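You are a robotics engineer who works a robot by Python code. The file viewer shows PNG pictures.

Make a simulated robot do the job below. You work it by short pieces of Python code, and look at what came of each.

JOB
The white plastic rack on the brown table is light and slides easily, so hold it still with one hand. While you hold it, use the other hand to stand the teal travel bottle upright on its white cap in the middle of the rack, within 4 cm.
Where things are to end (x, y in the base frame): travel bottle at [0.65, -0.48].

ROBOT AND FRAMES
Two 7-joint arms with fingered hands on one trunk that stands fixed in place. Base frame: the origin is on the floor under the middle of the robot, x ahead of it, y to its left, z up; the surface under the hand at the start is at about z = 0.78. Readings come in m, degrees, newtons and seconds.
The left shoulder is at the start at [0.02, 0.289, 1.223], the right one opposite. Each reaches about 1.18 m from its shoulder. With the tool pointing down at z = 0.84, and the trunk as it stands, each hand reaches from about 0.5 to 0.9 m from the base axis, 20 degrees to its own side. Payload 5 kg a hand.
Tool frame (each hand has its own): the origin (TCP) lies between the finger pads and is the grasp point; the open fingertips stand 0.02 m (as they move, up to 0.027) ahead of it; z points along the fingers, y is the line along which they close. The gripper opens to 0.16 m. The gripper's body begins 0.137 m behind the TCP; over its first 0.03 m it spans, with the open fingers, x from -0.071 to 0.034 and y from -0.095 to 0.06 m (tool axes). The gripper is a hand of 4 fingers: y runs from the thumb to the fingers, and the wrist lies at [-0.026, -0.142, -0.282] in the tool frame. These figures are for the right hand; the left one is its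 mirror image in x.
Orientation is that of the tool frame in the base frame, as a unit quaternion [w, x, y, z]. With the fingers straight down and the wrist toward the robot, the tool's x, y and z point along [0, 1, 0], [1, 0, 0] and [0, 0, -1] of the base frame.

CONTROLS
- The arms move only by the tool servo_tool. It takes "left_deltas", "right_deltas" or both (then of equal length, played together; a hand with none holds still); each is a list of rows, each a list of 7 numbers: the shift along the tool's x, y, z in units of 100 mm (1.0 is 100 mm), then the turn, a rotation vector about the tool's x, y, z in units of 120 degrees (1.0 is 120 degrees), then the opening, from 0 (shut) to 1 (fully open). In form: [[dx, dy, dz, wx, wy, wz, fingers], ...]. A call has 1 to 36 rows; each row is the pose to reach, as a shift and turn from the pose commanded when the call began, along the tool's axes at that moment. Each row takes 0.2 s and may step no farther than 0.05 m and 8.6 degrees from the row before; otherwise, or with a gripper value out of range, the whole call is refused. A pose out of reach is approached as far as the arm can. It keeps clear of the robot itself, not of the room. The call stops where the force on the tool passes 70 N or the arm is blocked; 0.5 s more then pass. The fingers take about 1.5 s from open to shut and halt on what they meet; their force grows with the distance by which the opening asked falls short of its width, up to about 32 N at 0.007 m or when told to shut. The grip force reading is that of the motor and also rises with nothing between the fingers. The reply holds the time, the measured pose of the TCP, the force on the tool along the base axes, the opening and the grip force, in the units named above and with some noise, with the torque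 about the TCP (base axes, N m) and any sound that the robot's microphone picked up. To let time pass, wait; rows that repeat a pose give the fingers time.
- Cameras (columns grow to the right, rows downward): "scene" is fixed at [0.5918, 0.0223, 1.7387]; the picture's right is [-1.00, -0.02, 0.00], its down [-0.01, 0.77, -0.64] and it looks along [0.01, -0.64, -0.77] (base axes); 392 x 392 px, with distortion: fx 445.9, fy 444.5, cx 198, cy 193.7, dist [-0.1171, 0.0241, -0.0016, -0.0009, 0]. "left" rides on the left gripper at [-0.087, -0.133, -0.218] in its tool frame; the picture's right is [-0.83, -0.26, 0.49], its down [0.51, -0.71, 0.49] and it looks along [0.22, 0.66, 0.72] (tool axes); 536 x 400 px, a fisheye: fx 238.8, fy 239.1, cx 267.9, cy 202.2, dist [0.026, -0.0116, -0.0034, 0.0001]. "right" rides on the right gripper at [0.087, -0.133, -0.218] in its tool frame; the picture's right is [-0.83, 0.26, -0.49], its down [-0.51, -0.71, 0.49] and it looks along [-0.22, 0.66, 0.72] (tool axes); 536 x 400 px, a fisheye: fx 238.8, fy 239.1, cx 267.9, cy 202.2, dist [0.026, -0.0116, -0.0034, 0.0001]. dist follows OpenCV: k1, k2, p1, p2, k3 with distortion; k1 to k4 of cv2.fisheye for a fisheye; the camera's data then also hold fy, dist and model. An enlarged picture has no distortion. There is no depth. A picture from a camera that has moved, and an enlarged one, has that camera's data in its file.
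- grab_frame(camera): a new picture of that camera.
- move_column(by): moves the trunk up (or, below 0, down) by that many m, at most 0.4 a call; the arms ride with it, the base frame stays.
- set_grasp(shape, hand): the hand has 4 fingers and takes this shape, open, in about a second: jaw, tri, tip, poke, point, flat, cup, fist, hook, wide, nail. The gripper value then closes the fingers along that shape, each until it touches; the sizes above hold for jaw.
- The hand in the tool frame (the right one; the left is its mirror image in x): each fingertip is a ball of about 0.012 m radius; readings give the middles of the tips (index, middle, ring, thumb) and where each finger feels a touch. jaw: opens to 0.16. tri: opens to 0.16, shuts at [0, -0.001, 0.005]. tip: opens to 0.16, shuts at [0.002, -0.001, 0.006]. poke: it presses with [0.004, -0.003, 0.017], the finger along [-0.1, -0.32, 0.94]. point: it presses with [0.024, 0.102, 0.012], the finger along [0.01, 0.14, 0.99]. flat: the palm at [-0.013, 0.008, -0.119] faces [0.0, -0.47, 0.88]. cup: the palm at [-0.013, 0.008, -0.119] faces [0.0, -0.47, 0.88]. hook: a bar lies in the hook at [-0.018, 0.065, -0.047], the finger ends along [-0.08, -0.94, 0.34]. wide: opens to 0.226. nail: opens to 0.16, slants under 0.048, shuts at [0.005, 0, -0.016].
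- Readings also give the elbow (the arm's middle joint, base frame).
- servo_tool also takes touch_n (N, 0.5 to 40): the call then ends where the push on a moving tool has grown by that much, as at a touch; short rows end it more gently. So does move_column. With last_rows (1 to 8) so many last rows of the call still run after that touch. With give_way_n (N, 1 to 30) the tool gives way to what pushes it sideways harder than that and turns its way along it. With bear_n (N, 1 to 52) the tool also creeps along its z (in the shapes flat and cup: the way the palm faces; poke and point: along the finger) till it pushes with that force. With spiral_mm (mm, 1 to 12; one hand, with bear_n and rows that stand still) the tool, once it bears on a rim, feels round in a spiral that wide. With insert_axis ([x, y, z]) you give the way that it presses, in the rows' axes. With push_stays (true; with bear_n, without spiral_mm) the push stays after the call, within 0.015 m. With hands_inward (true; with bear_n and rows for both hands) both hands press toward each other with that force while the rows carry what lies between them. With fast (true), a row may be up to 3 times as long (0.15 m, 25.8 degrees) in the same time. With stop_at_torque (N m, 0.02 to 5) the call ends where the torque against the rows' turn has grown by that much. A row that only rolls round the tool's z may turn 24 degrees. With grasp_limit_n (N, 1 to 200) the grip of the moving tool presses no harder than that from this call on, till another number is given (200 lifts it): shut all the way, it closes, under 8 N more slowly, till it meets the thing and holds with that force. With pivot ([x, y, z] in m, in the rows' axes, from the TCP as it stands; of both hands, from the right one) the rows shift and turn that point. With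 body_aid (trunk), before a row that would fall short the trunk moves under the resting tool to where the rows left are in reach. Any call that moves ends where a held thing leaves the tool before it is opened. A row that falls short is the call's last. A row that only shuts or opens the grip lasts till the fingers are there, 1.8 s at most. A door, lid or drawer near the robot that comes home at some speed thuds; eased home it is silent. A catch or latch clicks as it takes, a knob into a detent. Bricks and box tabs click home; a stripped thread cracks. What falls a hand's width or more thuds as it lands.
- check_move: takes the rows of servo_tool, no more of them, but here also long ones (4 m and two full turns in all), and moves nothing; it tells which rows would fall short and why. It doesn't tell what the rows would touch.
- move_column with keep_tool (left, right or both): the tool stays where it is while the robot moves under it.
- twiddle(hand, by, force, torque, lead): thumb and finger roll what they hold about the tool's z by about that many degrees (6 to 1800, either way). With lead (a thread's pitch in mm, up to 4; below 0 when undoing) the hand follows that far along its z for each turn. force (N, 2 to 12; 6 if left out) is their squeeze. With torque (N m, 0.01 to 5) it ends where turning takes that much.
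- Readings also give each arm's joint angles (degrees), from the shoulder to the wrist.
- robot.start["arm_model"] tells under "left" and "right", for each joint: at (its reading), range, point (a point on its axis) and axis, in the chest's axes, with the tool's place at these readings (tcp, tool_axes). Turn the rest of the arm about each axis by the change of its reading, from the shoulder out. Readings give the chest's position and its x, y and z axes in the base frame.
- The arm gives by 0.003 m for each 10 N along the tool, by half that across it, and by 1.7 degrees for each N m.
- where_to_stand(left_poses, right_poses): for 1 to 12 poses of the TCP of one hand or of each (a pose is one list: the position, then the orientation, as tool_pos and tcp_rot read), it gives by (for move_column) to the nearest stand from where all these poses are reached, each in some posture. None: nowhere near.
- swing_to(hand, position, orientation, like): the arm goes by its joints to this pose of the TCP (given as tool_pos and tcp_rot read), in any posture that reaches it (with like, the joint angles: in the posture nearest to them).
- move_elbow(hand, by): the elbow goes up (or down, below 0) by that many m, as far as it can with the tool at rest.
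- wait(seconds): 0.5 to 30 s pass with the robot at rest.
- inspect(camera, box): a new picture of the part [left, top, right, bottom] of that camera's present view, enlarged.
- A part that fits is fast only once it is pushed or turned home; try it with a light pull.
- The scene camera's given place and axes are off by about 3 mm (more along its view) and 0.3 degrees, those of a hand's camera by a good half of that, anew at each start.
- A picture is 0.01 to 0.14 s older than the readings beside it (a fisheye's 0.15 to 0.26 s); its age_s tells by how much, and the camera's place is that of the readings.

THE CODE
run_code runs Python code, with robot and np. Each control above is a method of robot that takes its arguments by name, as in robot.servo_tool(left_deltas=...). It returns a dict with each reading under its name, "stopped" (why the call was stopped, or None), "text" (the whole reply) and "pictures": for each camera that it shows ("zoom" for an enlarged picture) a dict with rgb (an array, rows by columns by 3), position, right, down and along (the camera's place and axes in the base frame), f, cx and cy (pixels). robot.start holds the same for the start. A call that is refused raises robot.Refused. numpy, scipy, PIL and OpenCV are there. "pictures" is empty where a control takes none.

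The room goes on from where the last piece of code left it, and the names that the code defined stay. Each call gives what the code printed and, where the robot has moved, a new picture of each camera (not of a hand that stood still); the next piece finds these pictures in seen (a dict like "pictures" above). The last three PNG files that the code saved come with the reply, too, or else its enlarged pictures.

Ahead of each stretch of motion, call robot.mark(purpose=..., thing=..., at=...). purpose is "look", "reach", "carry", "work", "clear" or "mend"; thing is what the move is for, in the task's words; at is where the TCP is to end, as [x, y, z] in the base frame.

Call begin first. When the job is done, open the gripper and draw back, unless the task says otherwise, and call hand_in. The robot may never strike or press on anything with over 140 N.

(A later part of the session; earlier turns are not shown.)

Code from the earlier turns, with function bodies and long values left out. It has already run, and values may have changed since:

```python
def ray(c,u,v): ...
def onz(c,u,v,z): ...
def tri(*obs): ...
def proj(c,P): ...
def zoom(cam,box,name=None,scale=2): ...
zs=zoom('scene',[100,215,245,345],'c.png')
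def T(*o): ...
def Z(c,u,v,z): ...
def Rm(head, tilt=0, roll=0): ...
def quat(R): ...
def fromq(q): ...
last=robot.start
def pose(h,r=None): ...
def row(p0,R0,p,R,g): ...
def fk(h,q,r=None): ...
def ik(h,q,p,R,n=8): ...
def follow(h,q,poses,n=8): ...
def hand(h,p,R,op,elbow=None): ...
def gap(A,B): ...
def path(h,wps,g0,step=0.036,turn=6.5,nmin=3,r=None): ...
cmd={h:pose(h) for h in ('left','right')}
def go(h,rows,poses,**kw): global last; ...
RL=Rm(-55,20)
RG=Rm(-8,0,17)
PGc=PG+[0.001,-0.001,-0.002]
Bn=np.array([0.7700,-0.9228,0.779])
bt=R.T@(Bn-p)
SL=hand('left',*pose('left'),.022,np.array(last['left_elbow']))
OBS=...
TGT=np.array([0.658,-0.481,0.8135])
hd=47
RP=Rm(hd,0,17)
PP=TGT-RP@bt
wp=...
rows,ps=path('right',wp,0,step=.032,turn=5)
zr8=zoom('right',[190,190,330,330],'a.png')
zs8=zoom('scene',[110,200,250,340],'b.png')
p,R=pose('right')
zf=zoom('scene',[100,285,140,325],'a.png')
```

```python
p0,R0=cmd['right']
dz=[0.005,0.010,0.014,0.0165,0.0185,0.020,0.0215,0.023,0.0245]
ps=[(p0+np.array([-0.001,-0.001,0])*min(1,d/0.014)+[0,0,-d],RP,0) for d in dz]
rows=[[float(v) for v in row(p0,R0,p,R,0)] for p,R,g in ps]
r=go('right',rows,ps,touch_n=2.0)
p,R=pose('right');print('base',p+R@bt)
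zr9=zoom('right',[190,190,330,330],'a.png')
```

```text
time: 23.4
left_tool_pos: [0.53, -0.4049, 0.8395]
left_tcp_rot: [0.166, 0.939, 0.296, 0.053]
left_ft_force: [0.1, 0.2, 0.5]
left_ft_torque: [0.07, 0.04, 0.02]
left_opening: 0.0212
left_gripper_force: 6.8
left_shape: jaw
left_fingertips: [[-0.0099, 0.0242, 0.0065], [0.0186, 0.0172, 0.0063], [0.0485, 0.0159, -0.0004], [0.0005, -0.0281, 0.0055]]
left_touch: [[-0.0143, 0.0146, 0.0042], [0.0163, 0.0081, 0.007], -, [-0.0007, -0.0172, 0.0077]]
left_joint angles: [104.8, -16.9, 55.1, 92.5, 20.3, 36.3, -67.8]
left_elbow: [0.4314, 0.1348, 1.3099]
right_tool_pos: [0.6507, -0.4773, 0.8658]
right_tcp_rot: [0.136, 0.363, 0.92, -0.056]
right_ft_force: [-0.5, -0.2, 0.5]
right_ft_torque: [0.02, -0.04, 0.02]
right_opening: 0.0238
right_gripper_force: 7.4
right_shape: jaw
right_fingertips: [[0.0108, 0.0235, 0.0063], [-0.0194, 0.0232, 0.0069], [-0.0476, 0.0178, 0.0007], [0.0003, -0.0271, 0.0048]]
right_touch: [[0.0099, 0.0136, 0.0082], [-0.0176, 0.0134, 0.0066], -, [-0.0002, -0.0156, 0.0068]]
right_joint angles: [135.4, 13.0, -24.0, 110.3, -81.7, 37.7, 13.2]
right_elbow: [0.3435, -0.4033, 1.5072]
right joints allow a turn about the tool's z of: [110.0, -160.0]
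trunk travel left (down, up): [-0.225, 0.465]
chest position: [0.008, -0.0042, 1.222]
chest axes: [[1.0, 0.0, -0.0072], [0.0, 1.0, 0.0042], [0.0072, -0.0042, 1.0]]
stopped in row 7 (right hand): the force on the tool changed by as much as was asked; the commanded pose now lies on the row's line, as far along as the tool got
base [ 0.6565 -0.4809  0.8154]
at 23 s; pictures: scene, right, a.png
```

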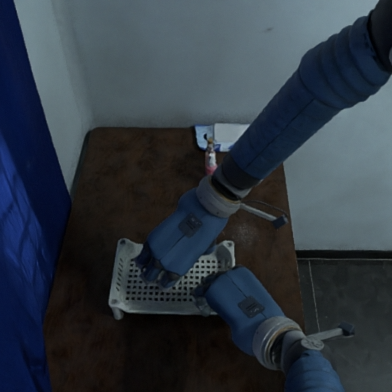

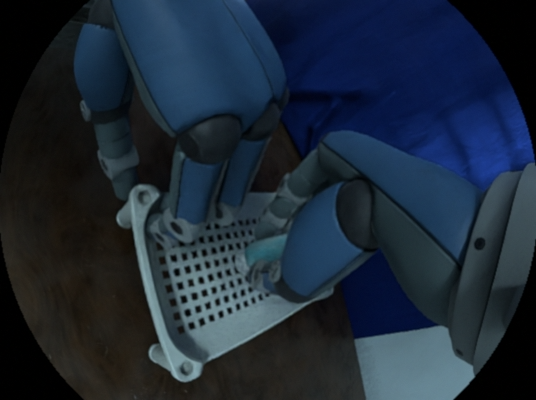

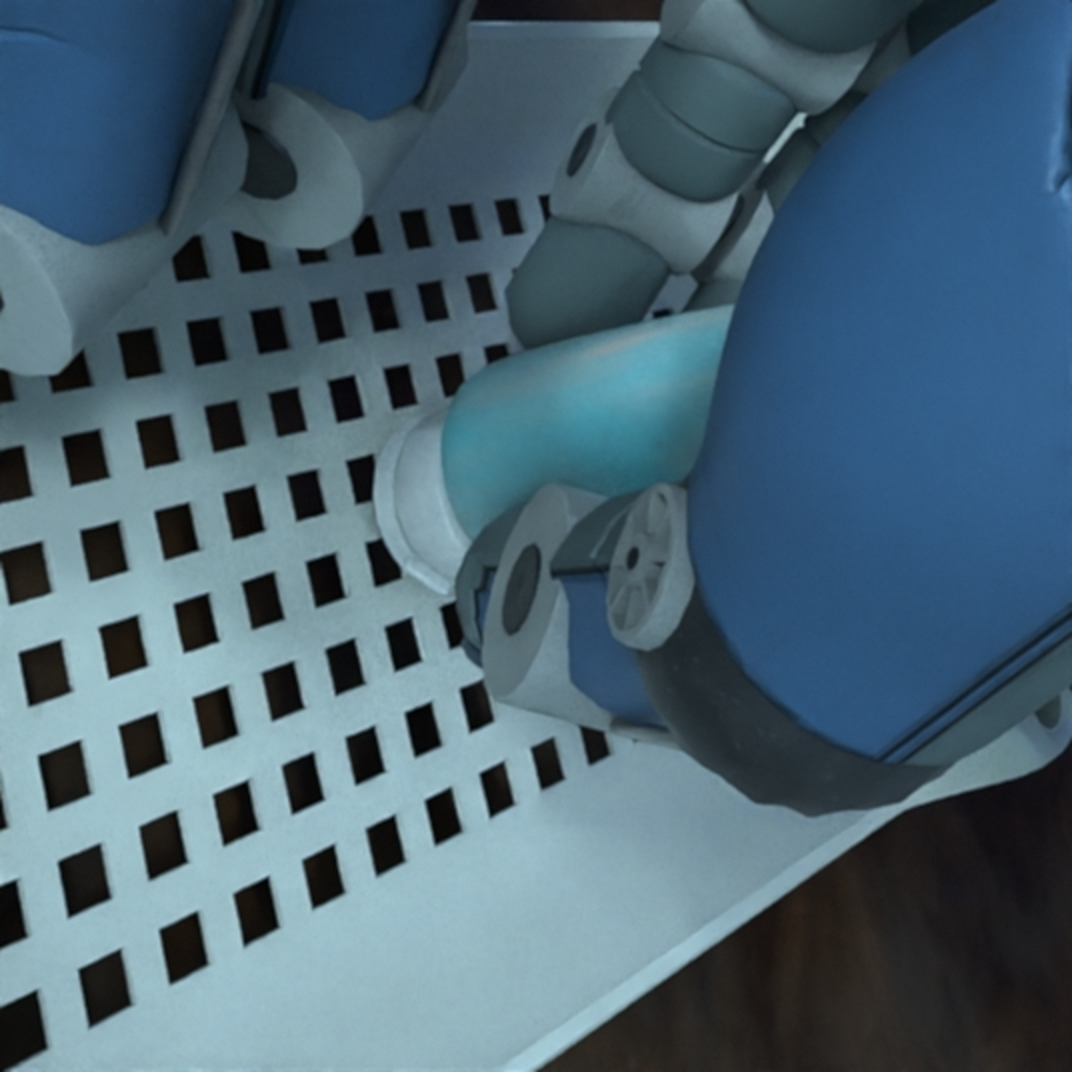

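```python
r=robot.wait(seconds=0.6)
print({k:v for k,v in r.items() if 'force' in k or 'pos' in k})
```

```text
{'left_tool_pos': [0.53, -0.4049, 0.8395], 'left_ft_force': [-0.2, 0.5, 0.8], 'left_mean force': [0.05, -0.03, 0.01], 'left_gripper_force': 7.6, 'right_tool_pos': [0.6506, -0.4773, 0.8658], 'right_ft_force': [-0.6, -0.4, 0.5], 'right_mean force': [-0.57, -0.17, 0.65], 'right_gripper_force': 7.6, 'chest position': [0.0081, -0.0042, 1.222]}
at 24 s; pictures: scene
```

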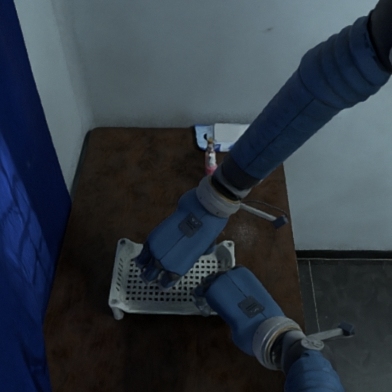

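```python
PUP=np.array([0.655,-0.62,1.02])
robot.mark(purpose='clear',thing='teal travel bottle',at=[float(v) for v in PUP])
rows=[[0,0,0,0,0,0,g] for g in (0.22,0.32,0.44)]
r=go('right',rows,[(*cmd['right'],0.44)])
zr10=zoom('right',[190,190,330,330],'a.png')
p0,R0=cmd['right']
wp=[(p0+[0,0,0.05],RP,.46),(p0+[0.001,-0.008,0.10],RP,.5),(PUP,Rm(30,0,10),.7)]
rows,ps=path('right',wp,.44,step=.03,turn=5)
BOT=np.array([[0.6565,-0.481,0.815+z,rr] for z,rr in [(0.015,.017),(0.035,.02),(0.055,.019),(0.075,.018),(0.093,.017)]])
print(robot.check_move(right_deltas=rows)['text'])
print([gap(BOT,hand('right',p,R,g*.16))[0] for p,R,g in ps]);print([gap(SL,hand('right',p,R,g*.16))[0] for p,R,g in ps]);print(np.array([p for p,_,_ in ps]))
```

```text
time: 26.3
left_tool_pos: [0.5301, -0.4047, 0.8401]
left_tcp_rot: [0.166, 0.939, 0.297, 0.053]
left_ft_force: [-0.5, 0.2, 2.3]
left_mean force: [0.49, 0.46, 1.3]
left_ft_torque: [0.03, 0.03, 0.04]
left_opening: 0.0179
left_gripper_force: 7.3
left_shape: jaw
left_fingertips: [[-0.011, 0.0245, 0.0075], [0.0203, 0.0167, 0.0065], [0.0485, 0.0159, -0.0004], [0.0006, -0.0269, 0.0046]]
left_touch: [[-0.0148, 0.015, 0.0063], [0.0162, 0.0065, 0.007], -, [-0.001, -0.0175, 0.0092]]
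left_joint angles: [104.8, -16.8, 55.1, 92.6, 20.3, 36.2, -67.7]
left_elbow: [0.429, 0.1329, 1.3116]
right_tool_pos: [0.6507, -0.4772, 0.8656]
right_tcp_rot: [0.136, 0.363, 0.92, -0.056]
right_ft_force: [-1.5, -0.6, -0.2]
right_mean force: [-0.01, 0.09, 0.23]
right_ft_torque: [0.03, 0.04, 0.01]
right_opening: 0.0687
right_gripper_force: 0.0
right_shape: jaw
right_fingertips: [[0.0112, 0.0474, 0.0057], [-0.019, 0.048, 0.006], [-0.0482, 0.0479, 0.0001], [-0.0002, -0.0494, 0.0052]]
right_joint angles: [135.4, 13.0, -24.0, 110.3, -81.7, 37.7, 13.2]
right_elbow: [0.3454, -0.4036, 1.5077]
right joints allow a turn about the tool's z of: [110.0, -160.0]
trunk travel left (down, up): [-0.225, 0.465]
chest position: [0.0081, -0.0041, 1.222]
chest axes: [[1.0, 0.0, -0.0073], [0.0, 1.0, 0.0041], [0.0073, -0.0041, 1.0]]
every row is in reach
right fingertips at the last pose, as now bent (base frame): [[0.691, -0.587, 1.011], [0.706, -0.612, 1.016], [0.72, -0.636, 1.027], [0.613, -0.645, 1.013]]
[0.017, 0.019, 0.022, 0.032, 0.047, 0.059, 0.074, 0.091, 0.108, 0.118, 0.122]
[0.037, 0.045, 0.061, 0.07, 0.087, 0.11, 0.135, 0.161, 0.183, 0.197, 0.201]
[[ 0.6507 -0.4773  0.8739]
 [ 0.6507 -0.4773  0.8935]
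 [ 0.6507 -0.4775  0.9235]
 [ 0.6513 -0.4816  0.9532]
 [ 0.6522 -0.4945  0.9799]
 [ 0.653  -0.5184  0.9979]
 [ 0.6536 -0.546   1.0095]
 [ 0.6542 -0.5752  1.0164]
 [ 0.6547 -0.6     1.0193]
 [ 0.6549 -0.615   1.02  ]
 [ 0.655  -0.62    1.02  ]]
at 26 s; pictures: scene, right, left, a.png
```

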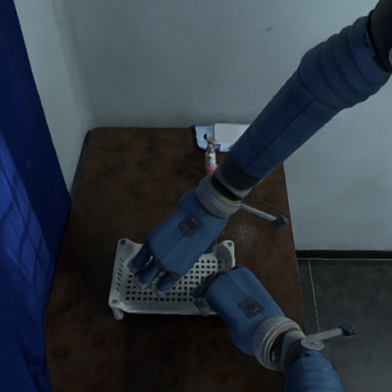

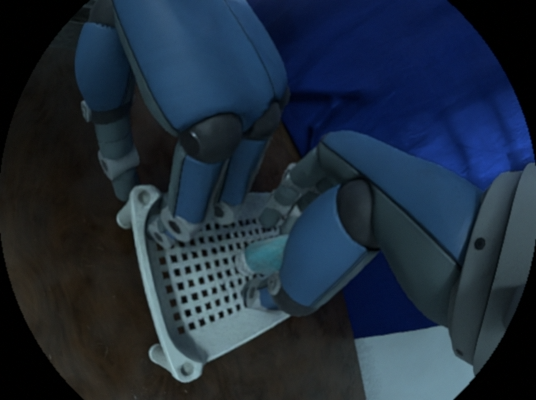

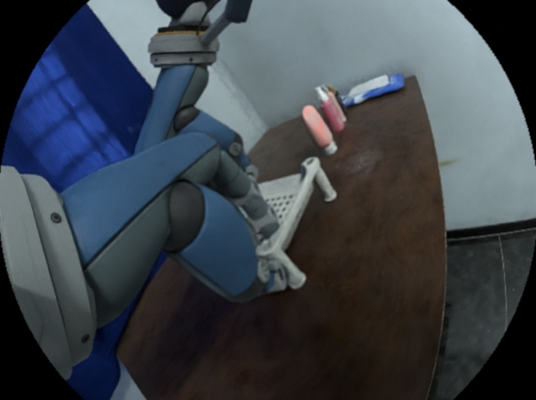

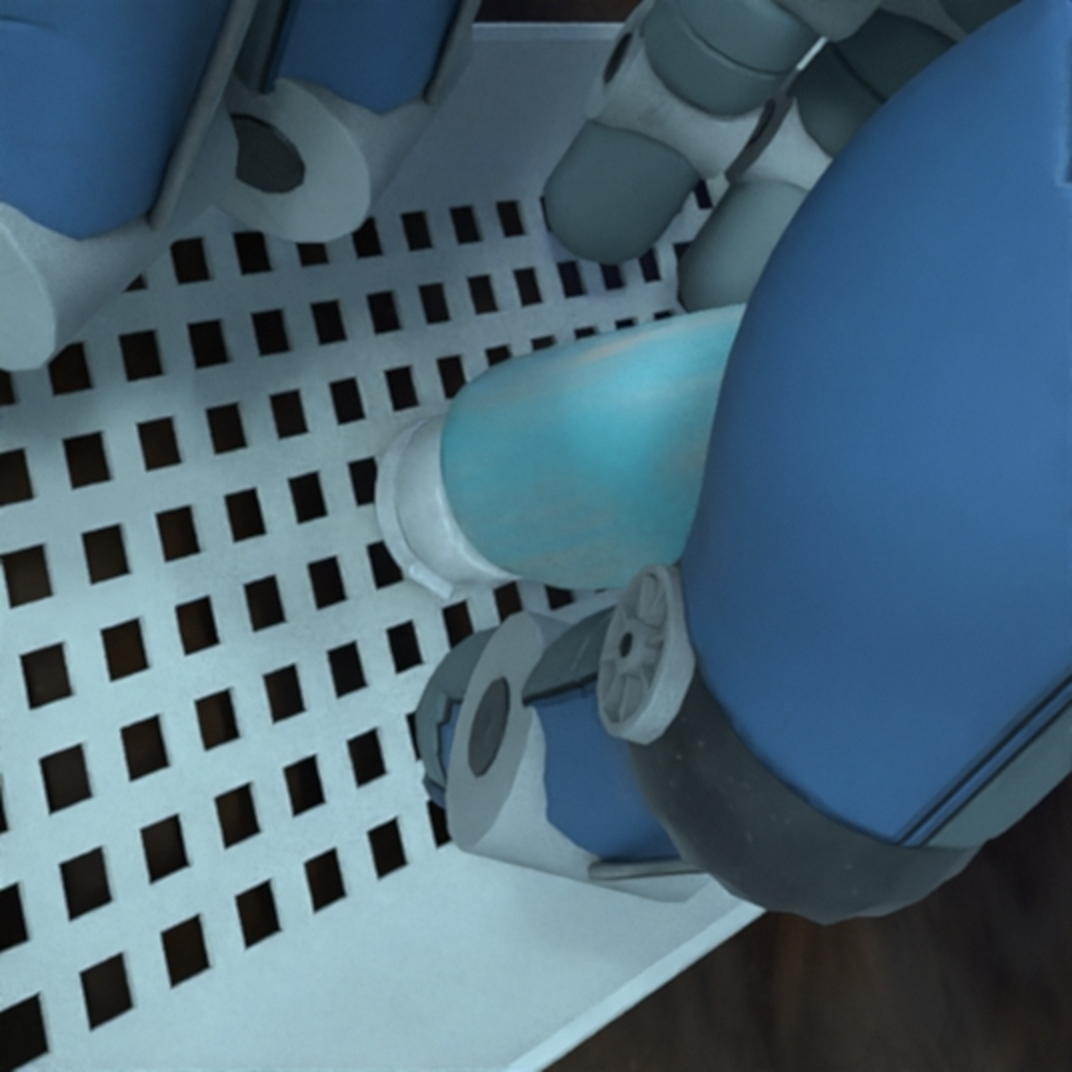

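```python
r=go('right',rows,ps)
zs11=zoom('scene',[105,205,245,345],'b.png')
```

```text
time: 29.0
left_tool_pos: [0.5299, -0.4049, 0.8401]
left_tcp_rot: [0.167, 0.939, 0.296, 0.052]
left_ft_force: [0.2, 0.6, 2.4]
left_ft_torque: [0.01, 0.04, 0.0]
left_opening: 0.0182
left_gripper_force: 7.6
left_shape: jaw
left_fingertips: [[-0.0112, 0.0235, 0.0062], [0.0211, 0.0172, 0.0073], [0.0485, 0.0159, -0.0004], [0.0006, -0.0269, 0.0046]]
left_touch: [[-0.0147, 0.0142, 0.0045], [0.0159, 0.0077, 0.0063], -, [-0.0015, -0.0168, 0.0087]]
left_joint angles: [104.8, -16.7, 55.1, 92.6, 20.2, 36.3, -67.7]
left_elbow: [0.429, 0.1329, 1.3116]
right_tool_pos: [0.6536, -0.6175, 1.0185]
right_tcp_rot: [0.075, 0.499, 0.863, -0.04]
right_ft_force: [0.0, 0.8, 1.0]
right_ft_torque: [0.0, 0.02, 0.01]
right_opening: 0.1106
right_gripper_force: 0.0
right_shape: jaw
right_fingertips: [[0.011, 0.0684, 0.0058], [-0.0194, 0.0676, 0.0058], [-0.0487, 0.0691, -0.0002], [0.0003, -0.0688, 0.0047]]
right_joint angles: [141.9, 10.8, -42.1, 96.9, -105.1, 49.8, 56.4]
right_elbow: [0.3087, -0.3967, 1.5491]
right joints allow a turn about the tool's z of: [240.0, -220.0]
trunk travel left (down, up): [-0.225, 0.465]
chest position: [0.0091, -0.0067, 1.2215]
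chest axes: [[1.0, 0.0, -0.0071], [0.0, 1.0, 0.0047], [0.0071, -0.0047, 1.0]]
at 29 s; pictures: scene, right, b.png
```

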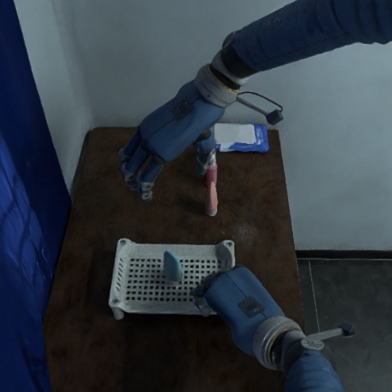

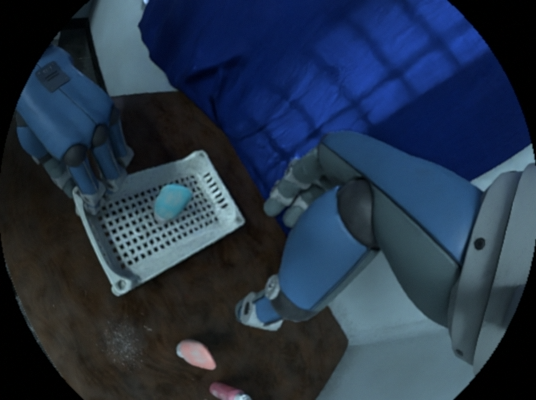

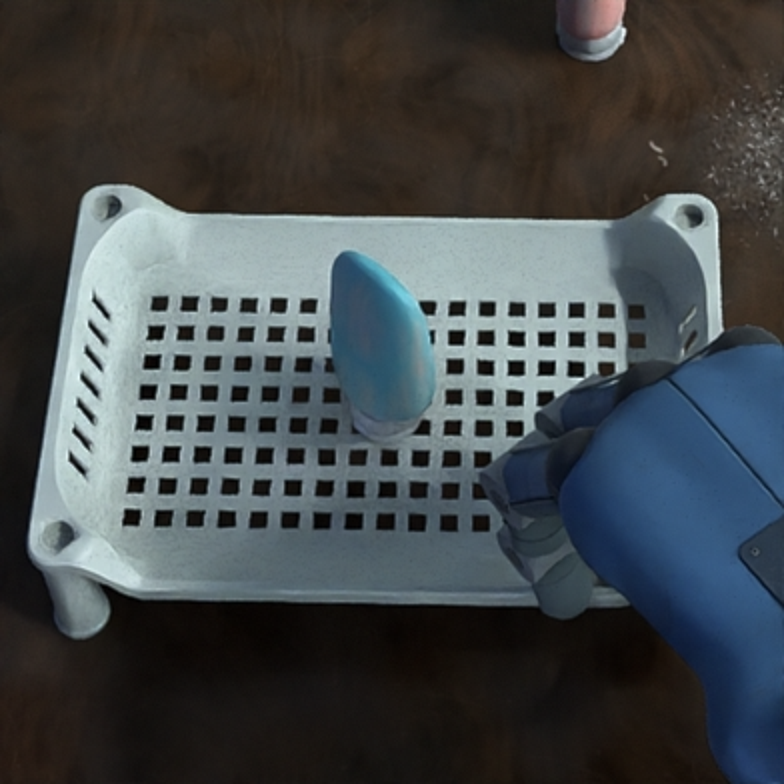

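```python
p0,R0=cmd['left']
PE=np.array([0.50,-0.27,1.0])
robot.mark(purpose='clear',thing='white plastic rack',at=[float(v) for v in PE])
wp=[(p0-0.05*RL[:,2],RL,.46),(p0-0.10*RL[:,2]+[0,0.015,0],RL,.52),(PE,Rm(-45,15),.7)]
rows,ps=path('left',wp,.42,step=.03,turn=5)
rows=[[0,0,0,0,0,0,g] for g in (0.2,0.32,0.42)]+rows
print(robot.check_move(left_deltas=rows)['text'])
print([gap(BOT,hand('left',p,R,g*.16))[0] for p,R,g in ps])
r=go('left',rows,ps)
zs12=zoom('scene',[105,205,245,345],'b.png');zr12=zoom('right',[70,130,250,310],'a.png')
```

```text
every row is in reach
left fingertips at the last pose, as now bent (base frame): [[0.508, -0.293, 1.003], [0.524, -0.267, 1.0], [0.543, -0.245, 1.007], [0.481, -0.25, 0.991]]
[0.054, 0.062, 0.075, 0.091, 0.112, 0.137, 0.16, 0.178, 0.189, 0.192]
time: 33.8
left_tool_pos: [0.4987, -0.2676, 1.0021]
left_tcp_rot: [0.123, 0.916, 0.378, 0.049]
left_ft_force: [-0.6, 0.6, 0.9]
left_ft_torque: [-0.01, 0.02, -0.02]
left_opening: 0.1099
left_gripper_force: 0.0
left_shape: jaw
left_fingertips: [[-0.0119, 0.0674, 0.0072], [0.0197, 0.0683, 0.0059], [0.0491, 0.0696, 0.0003], [0.0004, -0.0703, 0.0045]]
left_joint angles: [131.1, -4.0, 60.0, 116.6, 43.4, 39.1, -66.9]
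left_elbow: [0.366, 0.2259, 1.5049]
right_tool_pos: [0.6541, -0.6175, 1.018]
right_tcp_rot: [0.075, 0.499, 0.862, -0.04]
right_ft_force: [-0.7, 0.2, -0.5]
right_ft_torque: [0.03, -0.01, 0.02]
right_opening: 0.1106
right_gripper_force: 0.0
right_shape: jaw
right_fingertips: [[0.011, 0.0684, 0.0058], [-0.0194, 0.0676, 0.0058], [-0.0487, 0.0691, -0.0002], [0.0003, -0.0688, 0.0047]]
right_joint angles: [141.8, 10.9, -42.0, 96.7, -105.1, 49.8, 56.4]
right_elbow: [0.3069, -0.397, 1.5477]
left joints allow a turn about the tool's z of: [160.0, -110.0]
trunk travel left (down, up): [-0.225, 0.465]
chest position: [0.0071, -0.0054, 1.2217]
chest axes: [[1.0, 0.0, -0.0069], [0.0, 1.0, 0.0039], [0.0069, -0.0039, 1.0]]
at 34 s; pictures: scene, left, b.png, a.png
```

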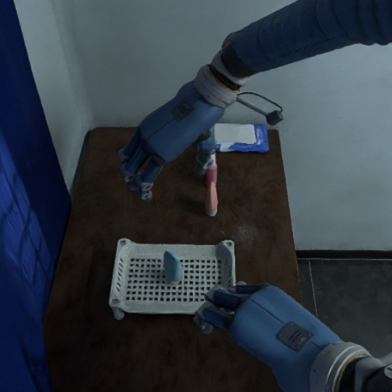

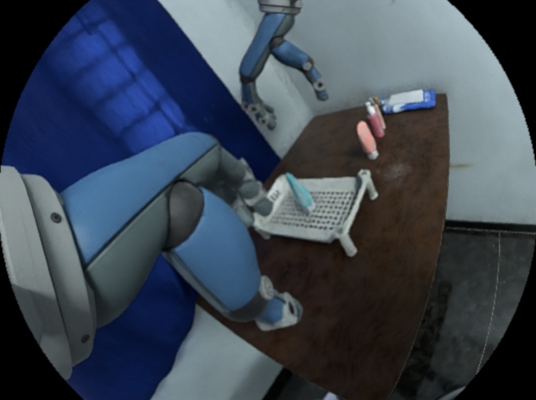

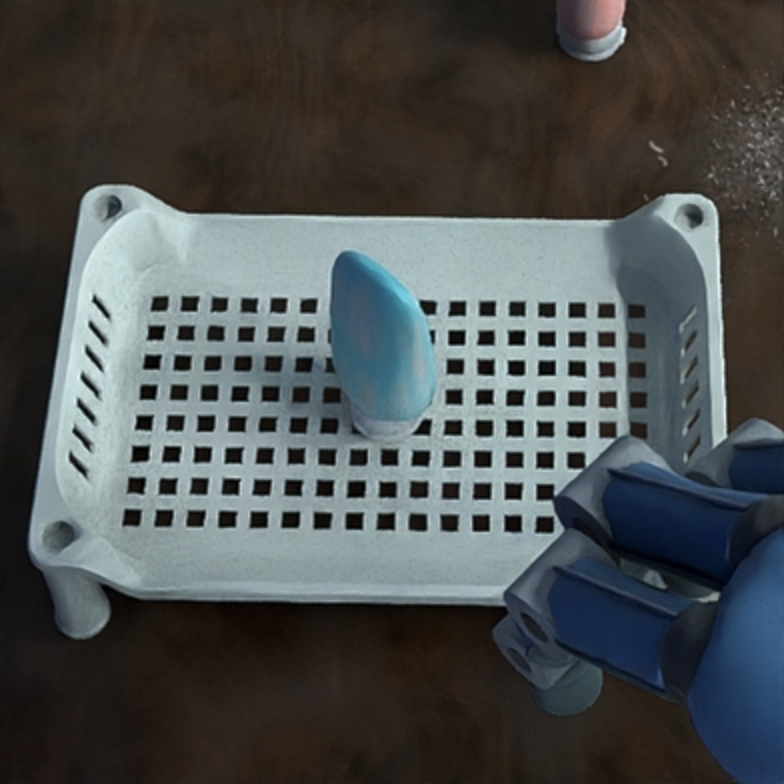

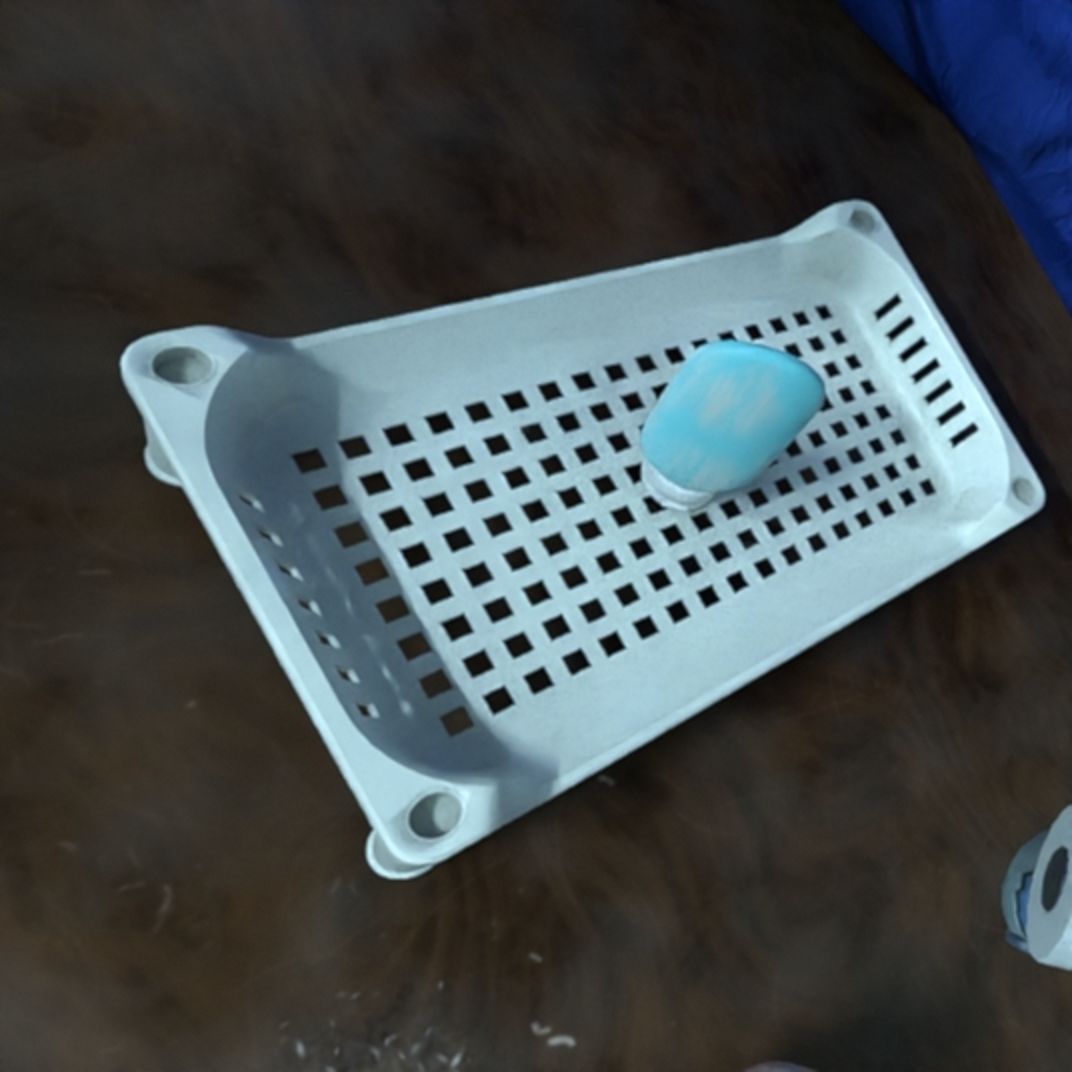

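```python
print('cap',Z(zs12,386,414,.8145),Z(zr12,682,477,.8145),T((zs12,386,414),(zr12,682,477)))
print('top',T((zs12,379,276),(zr12,772,355)))
print('rack corners',Z(zs12,58,535,.85),Z(zs12,106,207,.85),Z(zs12,690,216,.85),Z(zr12,182,365,.85))
zl13=zoom('left',[255,80,445,270],'a.png')
```

```text
cap [ 0.6569 -0.4817  0.8145] [ 0.6579 -0.484   0.8145] (array([ 0.6579, -0.4832,  0.8126]), [0.0009, 0.0009])
top (array([ 0.6554, -0.4816,  0.9255]), [0.0006, 0.0006])
rack corners [ 0.781 -0.407  0.85 ] [ 0.7813 -0.561   0.85  ] [ 0.5275 -0.5603  0.85  ] [ 0.5292 -0.4057  0.85  ]
at 34 s; pictures: a.png
```

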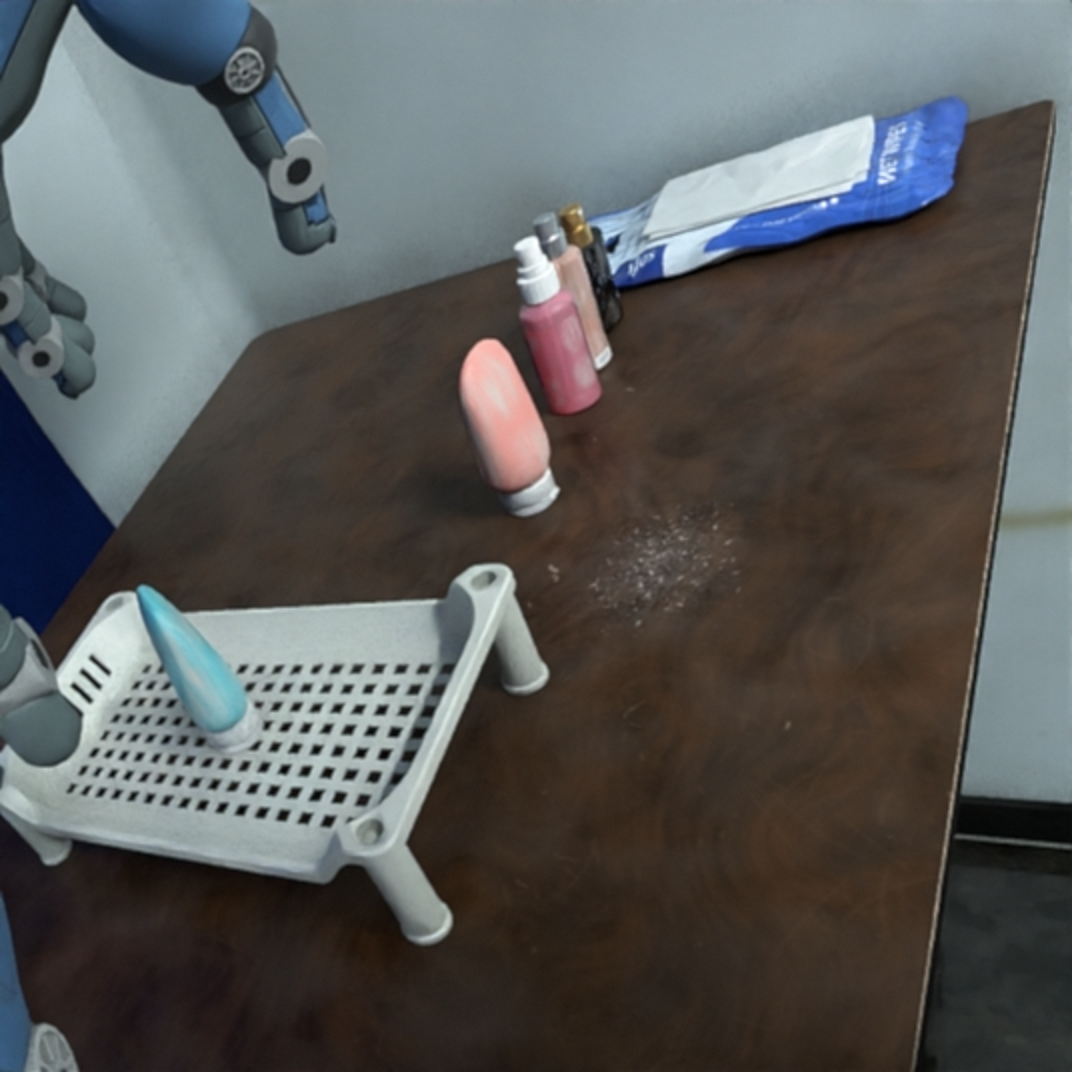

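Request:
hand_in()

```text
Handed in.
```

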